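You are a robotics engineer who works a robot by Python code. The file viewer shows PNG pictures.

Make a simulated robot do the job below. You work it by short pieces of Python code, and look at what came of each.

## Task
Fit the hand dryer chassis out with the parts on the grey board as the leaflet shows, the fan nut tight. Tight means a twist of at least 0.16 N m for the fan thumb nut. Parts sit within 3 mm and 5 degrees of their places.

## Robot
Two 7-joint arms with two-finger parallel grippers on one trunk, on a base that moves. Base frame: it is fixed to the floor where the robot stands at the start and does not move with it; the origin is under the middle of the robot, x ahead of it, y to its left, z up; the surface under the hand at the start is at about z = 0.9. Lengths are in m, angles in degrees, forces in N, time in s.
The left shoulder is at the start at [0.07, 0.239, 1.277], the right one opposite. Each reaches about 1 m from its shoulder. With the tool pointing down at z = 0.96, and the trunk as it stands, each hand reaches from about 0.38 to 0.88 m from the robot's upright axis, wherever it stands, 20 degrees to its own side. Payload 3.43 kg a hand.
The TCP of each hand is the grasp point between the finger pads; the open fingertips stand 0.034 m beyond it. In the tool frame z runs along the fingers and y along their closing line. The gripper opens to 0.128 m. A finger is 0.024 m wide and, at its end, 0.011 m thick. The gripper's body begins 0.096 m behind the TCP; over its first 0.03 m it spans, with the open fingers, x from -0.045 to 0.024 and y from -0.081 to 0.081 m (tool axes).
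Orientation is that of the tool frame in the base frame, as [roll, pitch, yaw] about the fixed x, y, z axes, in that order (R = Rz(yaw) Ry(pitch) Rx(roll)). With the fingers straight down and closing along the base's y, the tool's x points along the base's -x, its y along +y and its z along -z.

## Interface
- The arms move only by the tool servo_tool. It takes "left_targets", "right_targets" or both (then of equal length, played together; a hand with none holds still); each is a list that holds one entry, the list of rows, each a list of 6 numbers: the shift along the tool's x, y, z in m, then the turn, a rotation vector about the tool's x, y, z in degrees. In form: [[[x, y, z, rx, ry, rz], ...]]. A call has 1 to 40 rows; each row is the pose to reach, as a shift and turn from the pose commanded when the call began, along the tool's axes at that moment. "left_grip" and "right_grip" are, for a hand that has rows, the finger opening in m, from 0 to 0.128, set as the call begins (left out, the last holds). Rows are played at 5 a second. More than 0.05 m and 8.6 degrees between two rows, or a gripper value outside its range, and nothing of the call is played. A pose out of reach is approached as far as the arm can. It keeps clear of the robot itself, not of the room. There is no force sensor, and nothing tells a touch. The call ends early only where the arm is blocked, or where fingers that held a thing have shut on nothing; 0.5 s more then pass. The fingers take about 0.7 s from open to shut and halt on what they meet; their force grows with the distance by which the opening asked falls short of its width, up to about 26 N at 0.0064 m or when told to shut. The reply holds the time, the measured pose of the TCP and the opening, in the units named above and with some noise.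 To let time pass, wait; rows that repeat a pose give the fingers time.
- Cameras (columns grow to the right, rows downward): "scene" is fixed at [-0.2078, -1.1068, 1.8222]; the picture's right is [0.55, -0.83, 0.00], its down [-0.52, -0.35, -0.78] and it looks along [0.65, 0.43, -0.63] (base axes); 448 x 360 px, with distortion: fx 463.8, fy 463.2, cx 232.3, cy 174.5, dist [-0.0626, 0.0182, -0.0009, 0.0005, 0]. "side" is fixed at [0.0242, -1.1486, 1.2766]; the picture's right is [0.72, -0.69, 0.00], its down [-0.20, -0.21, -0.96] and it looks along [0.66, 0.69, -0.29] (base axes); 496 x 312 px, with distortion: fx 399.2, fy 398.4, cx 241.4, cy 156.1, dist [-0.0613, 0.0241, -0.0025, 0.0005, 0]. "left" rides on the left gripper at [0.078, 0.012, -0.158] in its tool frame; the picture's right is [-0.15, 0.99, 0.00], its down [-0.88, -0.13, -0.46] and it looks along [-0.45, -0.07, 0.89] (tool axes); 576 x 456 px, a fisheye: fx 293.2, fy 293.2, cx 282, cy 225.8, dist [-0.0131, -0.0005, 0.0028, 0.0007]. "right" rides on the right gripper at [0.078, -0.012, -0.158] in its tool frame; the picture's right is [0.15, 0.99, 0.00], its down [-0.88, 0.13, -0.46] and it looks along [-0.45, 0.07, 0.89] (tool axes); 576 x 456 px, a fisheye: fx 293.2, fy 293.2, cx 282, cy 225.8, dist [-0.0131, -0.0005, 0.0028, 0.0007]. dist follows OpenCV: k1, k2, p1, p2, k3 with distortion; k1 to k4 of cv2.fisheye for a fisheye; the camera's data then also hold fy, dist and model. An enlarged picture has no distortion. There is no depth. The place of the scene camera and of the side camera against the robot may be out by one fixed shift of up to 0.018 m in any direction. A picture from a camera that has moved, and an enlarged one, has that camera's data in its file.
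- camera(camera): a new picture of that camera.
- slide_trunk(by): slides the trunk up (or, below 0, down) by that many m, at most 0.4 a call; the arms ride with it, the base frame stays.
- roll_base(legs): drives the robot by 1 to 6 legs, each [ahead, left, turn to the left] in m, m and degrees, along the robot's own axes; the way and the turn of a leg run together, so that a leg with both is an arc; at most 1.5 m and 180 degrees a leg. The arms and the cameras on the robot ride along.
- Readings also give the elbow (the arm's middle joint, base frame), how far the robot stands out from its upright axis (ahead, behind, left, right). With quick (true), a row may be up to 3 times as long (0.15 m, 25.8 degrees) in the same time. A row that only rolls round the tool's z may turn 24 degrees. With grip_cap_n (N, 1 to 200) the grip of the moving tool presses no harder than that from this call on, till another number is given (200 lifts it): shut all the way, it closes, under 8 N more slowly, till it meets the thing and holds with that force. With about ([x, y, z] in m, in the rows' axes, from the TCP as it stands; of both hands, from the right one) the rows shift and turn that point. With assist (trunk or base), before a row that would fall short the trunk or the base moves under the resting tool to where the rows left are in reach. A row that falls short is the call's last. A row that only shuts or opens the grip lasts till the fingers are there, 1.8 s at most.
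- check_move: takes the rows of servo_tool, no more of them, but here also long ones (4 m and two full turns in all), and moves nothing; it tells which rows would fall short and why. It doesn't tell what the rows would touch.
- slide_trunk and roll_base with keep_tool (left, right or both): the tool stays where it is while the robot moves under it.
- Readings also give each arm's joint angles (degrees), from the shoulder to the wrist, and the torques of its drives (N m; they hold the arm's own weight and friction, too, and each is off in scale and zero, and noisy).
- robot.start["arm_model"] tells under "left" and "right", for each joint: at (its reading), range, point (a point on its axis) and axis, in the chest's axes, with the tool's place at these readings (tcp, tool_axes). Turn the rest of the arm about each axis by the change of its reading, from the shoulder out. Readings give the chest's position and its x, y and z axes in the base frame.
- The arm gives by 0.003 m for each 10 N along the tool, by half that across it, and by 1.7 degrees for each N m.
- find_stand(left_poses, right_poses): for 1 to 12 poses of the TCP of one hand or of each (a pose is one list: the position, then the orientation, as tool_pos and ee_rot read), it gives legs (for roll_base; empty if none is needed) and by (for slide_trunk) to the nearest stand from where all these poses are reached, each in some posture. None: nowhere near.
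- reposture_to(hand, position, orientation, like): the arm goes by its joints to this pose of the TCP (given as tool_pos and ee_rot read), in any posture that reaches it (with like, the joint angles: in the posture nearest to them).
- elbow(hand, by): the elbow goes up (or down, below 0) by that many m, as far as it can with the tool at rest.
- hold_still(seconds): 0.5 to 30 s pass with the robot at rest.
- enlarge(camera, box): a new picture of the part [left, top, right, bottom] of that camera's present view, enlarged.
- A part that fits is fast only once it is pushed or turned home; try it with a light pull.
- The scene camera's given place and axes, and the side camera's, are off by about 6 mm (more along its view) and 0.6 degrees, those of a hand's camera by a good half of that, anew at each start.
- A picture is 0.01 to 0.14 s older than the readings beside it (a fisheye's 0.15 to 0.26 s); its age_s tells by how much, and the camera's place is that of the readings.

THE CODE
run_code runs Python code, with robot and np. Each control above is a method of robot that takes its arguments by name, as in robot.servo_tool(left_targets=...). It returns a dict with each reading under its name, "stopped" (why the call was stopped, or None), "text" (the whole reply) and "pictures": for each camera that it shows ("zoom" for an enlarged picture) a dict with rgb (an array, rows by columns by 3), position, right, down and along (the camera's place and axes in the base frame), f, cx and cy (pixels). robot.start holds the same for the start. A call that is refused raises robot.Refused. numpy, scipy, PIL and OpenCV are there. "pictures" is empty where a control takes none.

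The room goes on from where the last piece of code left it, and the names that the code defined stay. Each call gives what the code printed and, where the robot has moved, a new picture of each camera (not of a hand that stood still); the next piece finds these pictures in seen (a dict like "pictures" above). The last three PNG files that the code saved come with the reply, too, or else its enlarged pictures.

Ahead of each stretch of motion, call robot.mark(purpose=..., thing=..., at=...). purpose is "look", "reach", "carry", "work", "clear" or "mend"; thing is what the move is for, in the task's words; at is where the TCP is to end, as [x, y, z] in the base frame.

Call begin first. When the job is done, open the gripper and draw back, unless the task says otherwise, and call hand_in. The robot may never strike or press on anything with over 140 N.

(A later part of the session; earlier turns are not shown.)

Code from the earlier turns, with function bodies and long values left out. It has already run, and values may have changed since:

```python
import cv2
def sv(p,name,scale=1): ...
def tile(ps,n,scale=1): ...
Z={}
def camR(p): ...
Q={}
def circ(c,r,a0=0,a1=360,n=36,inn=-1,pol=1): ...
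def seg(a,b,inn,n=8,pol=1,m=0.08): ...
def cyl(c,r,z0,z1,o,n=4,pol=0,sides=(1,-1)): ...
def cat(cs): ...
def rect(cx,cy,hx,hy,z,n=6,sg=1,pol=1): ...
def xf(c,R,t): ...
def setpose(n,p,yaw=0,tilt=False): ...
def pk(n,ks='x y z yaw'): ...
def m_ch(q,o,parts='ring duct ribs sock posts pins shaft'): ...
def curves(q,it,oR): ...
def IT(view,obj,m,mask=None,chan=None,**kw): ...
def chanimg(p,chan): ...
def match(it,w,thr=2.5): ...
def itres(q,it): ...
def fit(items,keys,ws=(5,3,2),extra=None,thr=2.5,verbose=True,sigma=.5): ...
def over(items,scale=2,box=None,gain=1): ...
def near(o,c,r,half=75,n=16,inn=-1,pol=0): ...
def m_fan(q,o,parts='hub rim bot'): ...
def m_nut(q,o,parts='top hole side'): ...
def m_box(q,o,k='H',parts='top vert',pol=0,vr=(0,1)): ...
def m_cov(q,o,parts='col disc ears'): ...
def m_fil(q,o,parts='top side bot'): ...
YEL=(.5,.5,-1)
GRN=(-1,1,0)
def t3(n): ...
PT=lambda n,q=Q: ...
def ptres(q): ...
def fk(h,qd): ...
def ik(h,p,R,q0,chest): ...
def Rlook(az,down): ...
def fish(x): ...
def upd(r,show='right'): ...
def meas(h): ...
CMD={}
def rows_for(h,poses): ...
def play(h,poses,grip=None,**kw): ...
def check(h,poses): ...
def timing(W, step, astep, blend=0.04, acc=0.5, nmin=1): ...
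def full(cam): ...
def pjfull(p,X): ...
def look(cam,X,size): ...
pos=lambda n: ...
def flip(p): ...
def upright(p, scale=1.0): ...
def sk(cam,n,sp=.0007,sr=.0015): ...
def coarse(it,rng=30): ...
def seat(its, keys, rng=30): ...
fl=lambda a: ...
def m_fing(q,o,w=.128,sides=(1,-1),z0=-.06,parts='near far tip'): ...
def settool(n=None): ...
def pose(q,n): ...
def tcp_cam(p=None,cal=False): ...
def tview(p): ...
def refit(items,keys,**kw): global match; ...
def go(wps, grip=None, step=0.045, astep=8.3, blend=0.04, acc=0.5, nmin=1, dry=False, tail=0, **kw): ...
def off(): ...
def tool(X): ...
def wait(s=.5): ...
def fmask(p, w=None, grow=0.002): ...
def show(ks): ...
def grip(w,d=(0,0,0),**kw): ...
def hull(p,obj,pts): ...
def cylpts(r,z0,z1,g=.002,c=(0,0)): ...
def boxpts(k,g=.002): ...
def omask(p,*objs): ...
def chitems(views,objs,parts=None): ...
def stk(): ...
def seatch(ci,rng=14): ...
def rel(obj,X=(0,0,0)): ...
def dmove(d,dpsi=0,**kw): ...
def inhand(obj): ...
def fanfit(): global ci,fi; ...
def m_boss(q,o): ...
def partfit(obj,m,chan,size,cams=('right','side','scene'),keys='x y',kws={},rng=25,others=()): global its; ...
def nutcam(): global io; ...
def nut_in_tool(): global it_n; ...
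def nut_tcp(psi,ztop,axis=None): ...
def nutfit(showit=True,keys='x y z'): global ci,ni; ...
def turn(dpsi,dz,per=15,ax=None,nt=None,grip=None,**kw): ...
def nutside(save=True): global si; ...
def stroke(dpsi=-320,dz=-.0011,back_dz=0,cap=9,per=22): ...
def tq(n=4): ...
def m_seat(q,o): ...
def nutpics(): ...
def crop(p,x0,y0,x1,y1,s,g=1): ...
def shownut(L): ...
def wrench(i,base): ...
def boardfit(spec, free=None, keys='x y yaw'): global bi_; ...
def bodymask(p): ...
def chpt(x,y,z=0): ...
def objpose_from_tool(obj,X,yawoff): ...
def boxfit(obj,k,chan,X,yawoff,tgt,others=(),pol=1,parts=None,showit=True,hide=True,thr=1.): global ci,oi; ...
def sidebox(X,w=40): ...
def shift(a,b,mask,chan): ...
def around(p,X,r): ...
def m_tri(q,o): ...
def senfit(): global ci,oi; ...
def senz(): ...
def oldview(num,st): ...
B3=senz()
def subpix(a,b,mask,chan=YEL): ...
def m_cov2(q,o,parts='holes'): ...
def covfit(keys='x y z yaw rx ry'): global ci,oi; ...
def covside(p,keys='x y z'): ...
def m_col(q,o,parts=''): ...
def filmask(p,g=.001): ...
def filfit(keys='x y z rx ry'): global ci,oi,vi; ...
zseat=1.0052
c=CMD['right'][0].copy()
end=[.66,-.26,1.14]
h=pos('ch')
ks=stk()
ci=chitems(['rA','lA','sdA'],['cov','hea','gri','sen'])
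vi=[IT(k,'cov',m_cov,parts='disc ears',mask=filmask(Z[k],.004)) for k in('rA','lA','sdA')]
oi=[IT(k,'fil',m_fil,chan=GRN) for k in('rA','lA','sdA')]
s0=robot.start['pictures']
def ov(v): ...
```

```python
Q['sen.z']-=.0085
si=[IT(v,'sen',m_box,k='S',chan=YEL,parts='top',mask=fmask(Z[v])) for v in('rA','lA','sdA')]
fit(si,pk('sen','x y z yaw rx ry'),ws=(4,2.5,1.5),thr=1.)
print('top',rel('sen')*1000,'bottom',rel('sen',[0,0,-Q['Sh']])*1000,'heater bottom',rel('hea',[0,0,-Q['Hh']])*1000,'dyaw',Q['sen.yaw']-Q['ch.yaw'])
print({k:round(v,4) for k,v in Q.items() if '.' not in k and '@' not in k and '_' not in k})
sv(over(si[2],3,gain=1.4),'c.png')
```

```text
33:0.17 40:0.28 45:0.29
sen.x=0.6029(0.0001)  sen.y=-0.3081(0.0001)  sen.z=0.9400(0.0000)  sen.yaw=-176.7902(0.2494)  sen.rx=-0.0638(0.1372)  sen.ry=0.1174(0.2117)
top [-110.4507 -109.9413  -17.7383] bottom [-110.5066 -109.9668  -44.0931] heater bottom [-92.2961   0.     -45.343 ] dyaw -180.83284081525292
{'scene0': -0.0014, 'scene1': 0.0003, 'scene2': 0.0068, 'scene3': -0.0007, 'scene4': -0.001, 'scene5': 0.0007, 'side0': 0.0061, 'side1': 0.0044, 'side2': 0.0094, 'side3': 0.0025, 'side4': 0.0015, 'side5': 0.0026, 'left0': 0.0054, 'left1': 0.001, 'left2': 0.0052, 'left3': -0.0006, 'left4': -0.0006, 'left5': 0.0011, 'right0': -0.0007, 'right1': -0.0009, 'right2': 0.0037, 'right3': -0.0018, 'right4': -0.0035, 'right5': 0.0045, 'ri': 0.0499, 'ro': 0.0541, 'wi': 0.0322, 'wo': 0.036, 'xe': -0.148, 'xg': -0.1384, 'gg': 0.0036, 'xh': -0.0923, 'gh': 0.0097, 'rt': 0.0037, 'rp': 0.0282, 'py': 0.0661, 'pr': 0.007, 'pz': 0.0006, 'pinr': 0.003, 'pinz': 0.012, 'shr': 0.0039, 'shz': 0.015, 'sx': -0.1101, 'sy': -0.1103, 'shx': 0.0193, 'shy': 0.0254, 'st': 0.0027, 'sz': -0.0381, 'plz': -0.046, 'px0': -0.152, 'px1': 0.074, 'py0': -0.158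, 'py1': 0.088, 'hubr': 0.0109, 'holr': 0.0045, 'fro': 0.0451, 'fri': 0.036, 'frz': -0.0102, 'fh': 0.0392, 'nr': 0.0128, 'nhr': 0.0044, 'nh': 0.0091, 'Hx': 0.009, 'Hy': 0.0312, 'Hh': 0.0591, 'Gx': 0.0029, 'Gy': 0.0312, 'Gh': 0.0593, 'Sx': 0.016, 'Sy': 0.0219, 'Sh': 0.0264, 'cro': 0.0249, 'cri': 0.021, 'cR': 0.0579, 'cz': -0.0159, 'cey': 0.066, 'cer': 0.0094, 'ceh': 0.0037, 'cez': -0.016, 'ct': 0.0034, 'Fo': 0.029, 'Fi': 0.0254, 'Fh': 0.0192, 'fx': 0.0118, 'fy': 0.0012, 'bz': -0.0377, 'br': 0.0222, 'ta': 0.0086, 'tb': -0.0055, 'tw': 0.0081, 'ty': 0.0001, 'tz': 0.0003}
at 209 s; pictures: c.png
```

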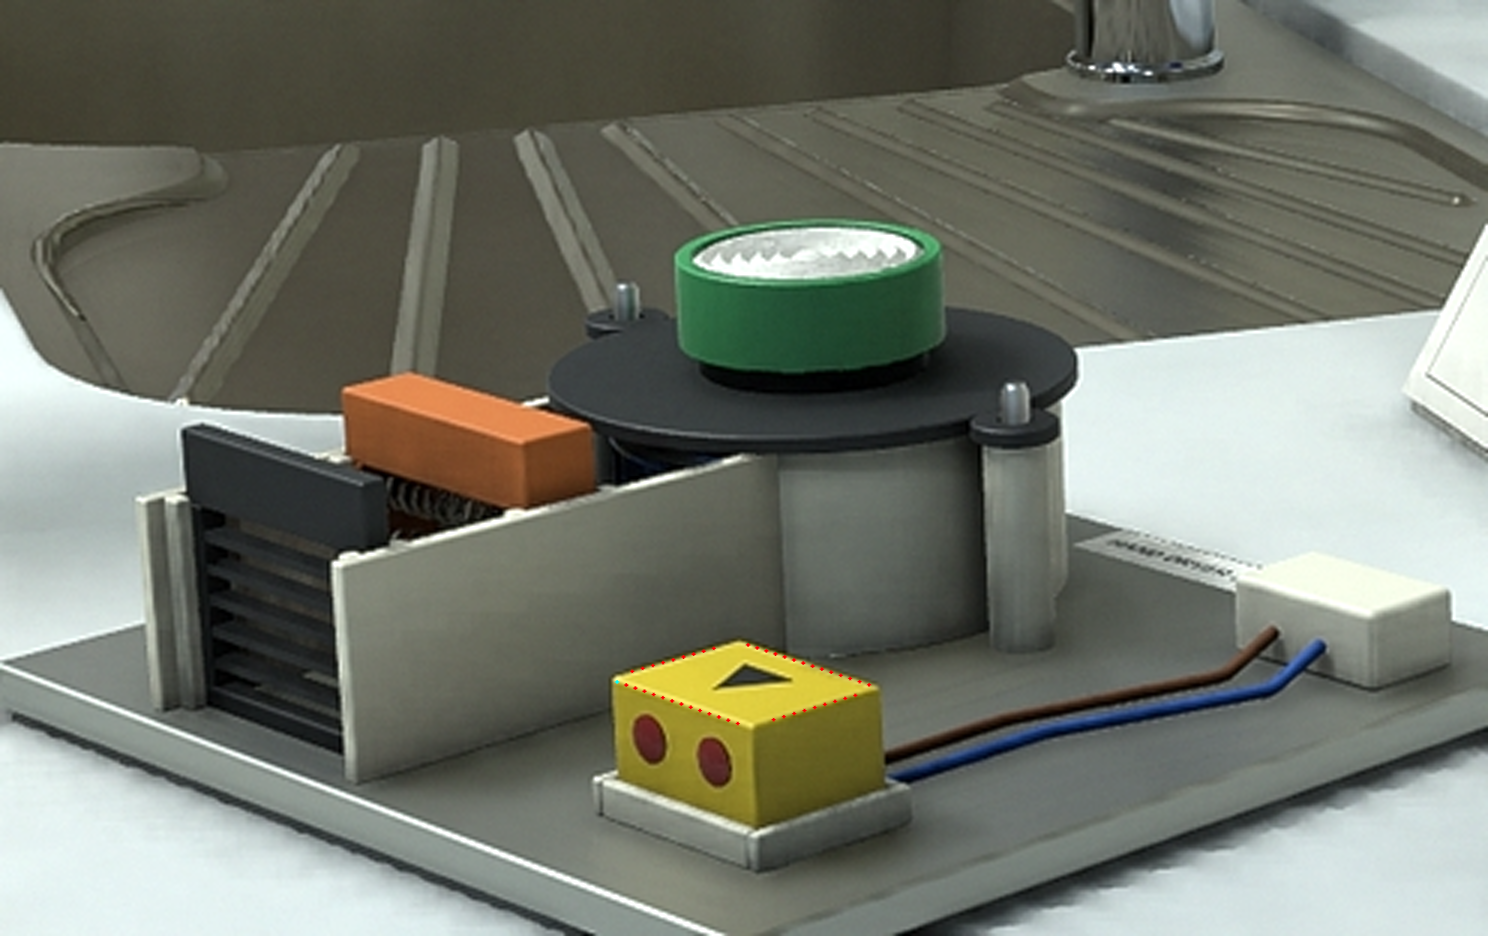

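```python
N=look('side',pos('sen')-[0,0,.015],.11)
# warp the new zoom into the old zoom's frame (same fixed camera)
K=lambda p:np.array([[p['f'],0,p['cx']],[0,p['f'],p['cy']],[0,0,1.]])
Hm=K(B3)@camR(B3).T@camR(N)@np.linalg.inv(K(N))
W=cv2.warpPerspective(N['rgb'],Hm,B3['rgb'].shape[1::-1],flags=cv2.INTER_CUBIC)
def eyes(im):
    im=im.astype(float);m=((im[...,0]-im[...,1]>28)&(abs(im[...,1]-im[...,2])<16)).astype(np.uint8)
    n,l,s,c=cv2.connectedComponentsWithStats(m);return [(c[i].round(2),s[i,4]) for i in range(1,n) if s[i,4]>80]
print(eyes(B3['rgb']),eyes(W))
sv(tile([B3['rgb'],W],2),'a.png',2)
```

```text
[(array([215.35, 141.84]), np.int32(771)), (array([272.27, 162.14]), np.int32(836))] [(array([214.6 , 141.42]), np.int32(702)), (array([271.26, 161.24]), np.int32(736))]
at 209 s; pictures: a.png
```

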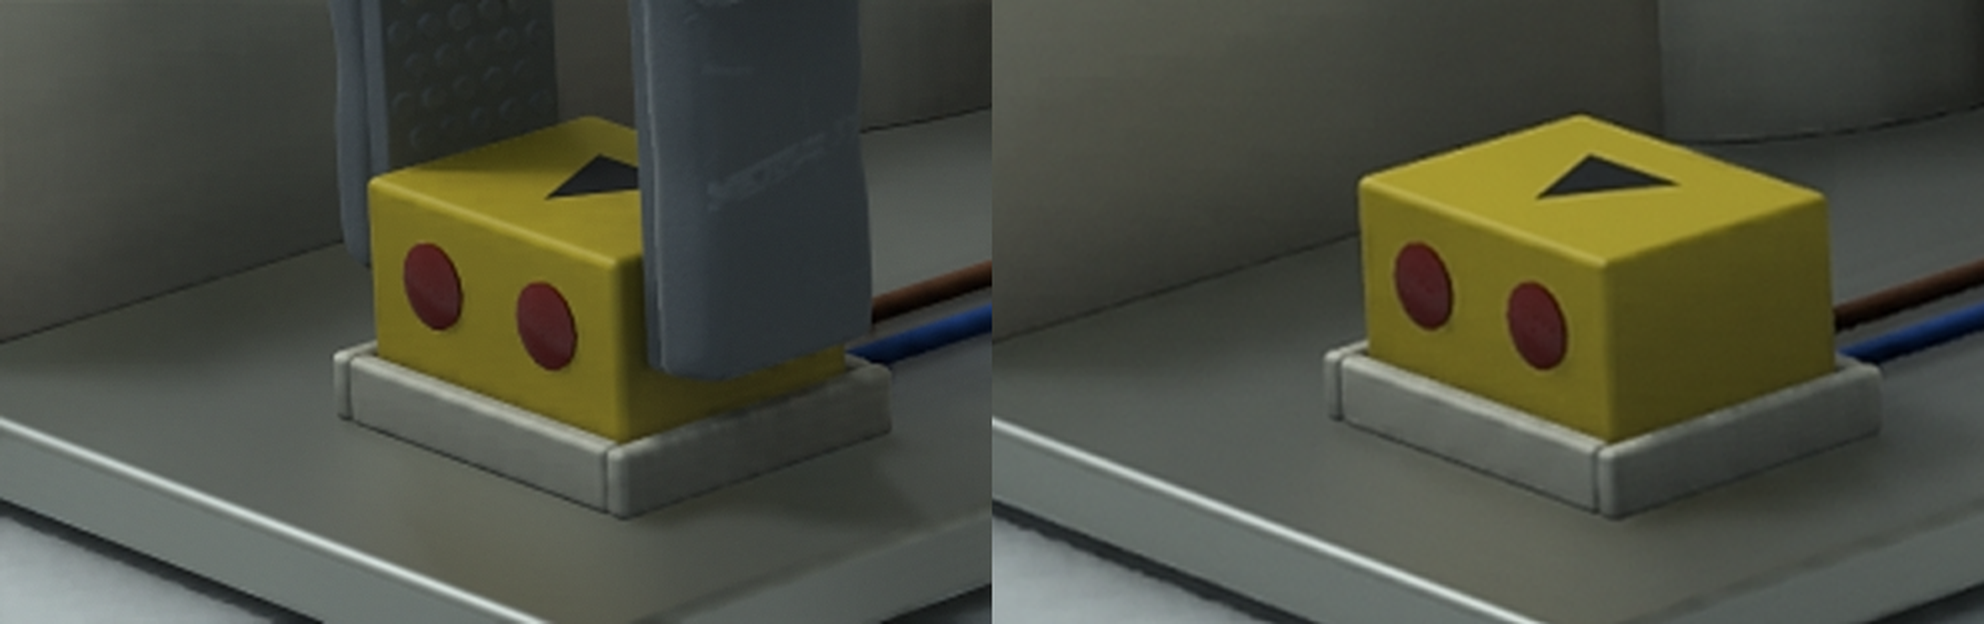

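Request:
hand_in()

```text
Handed in.
```

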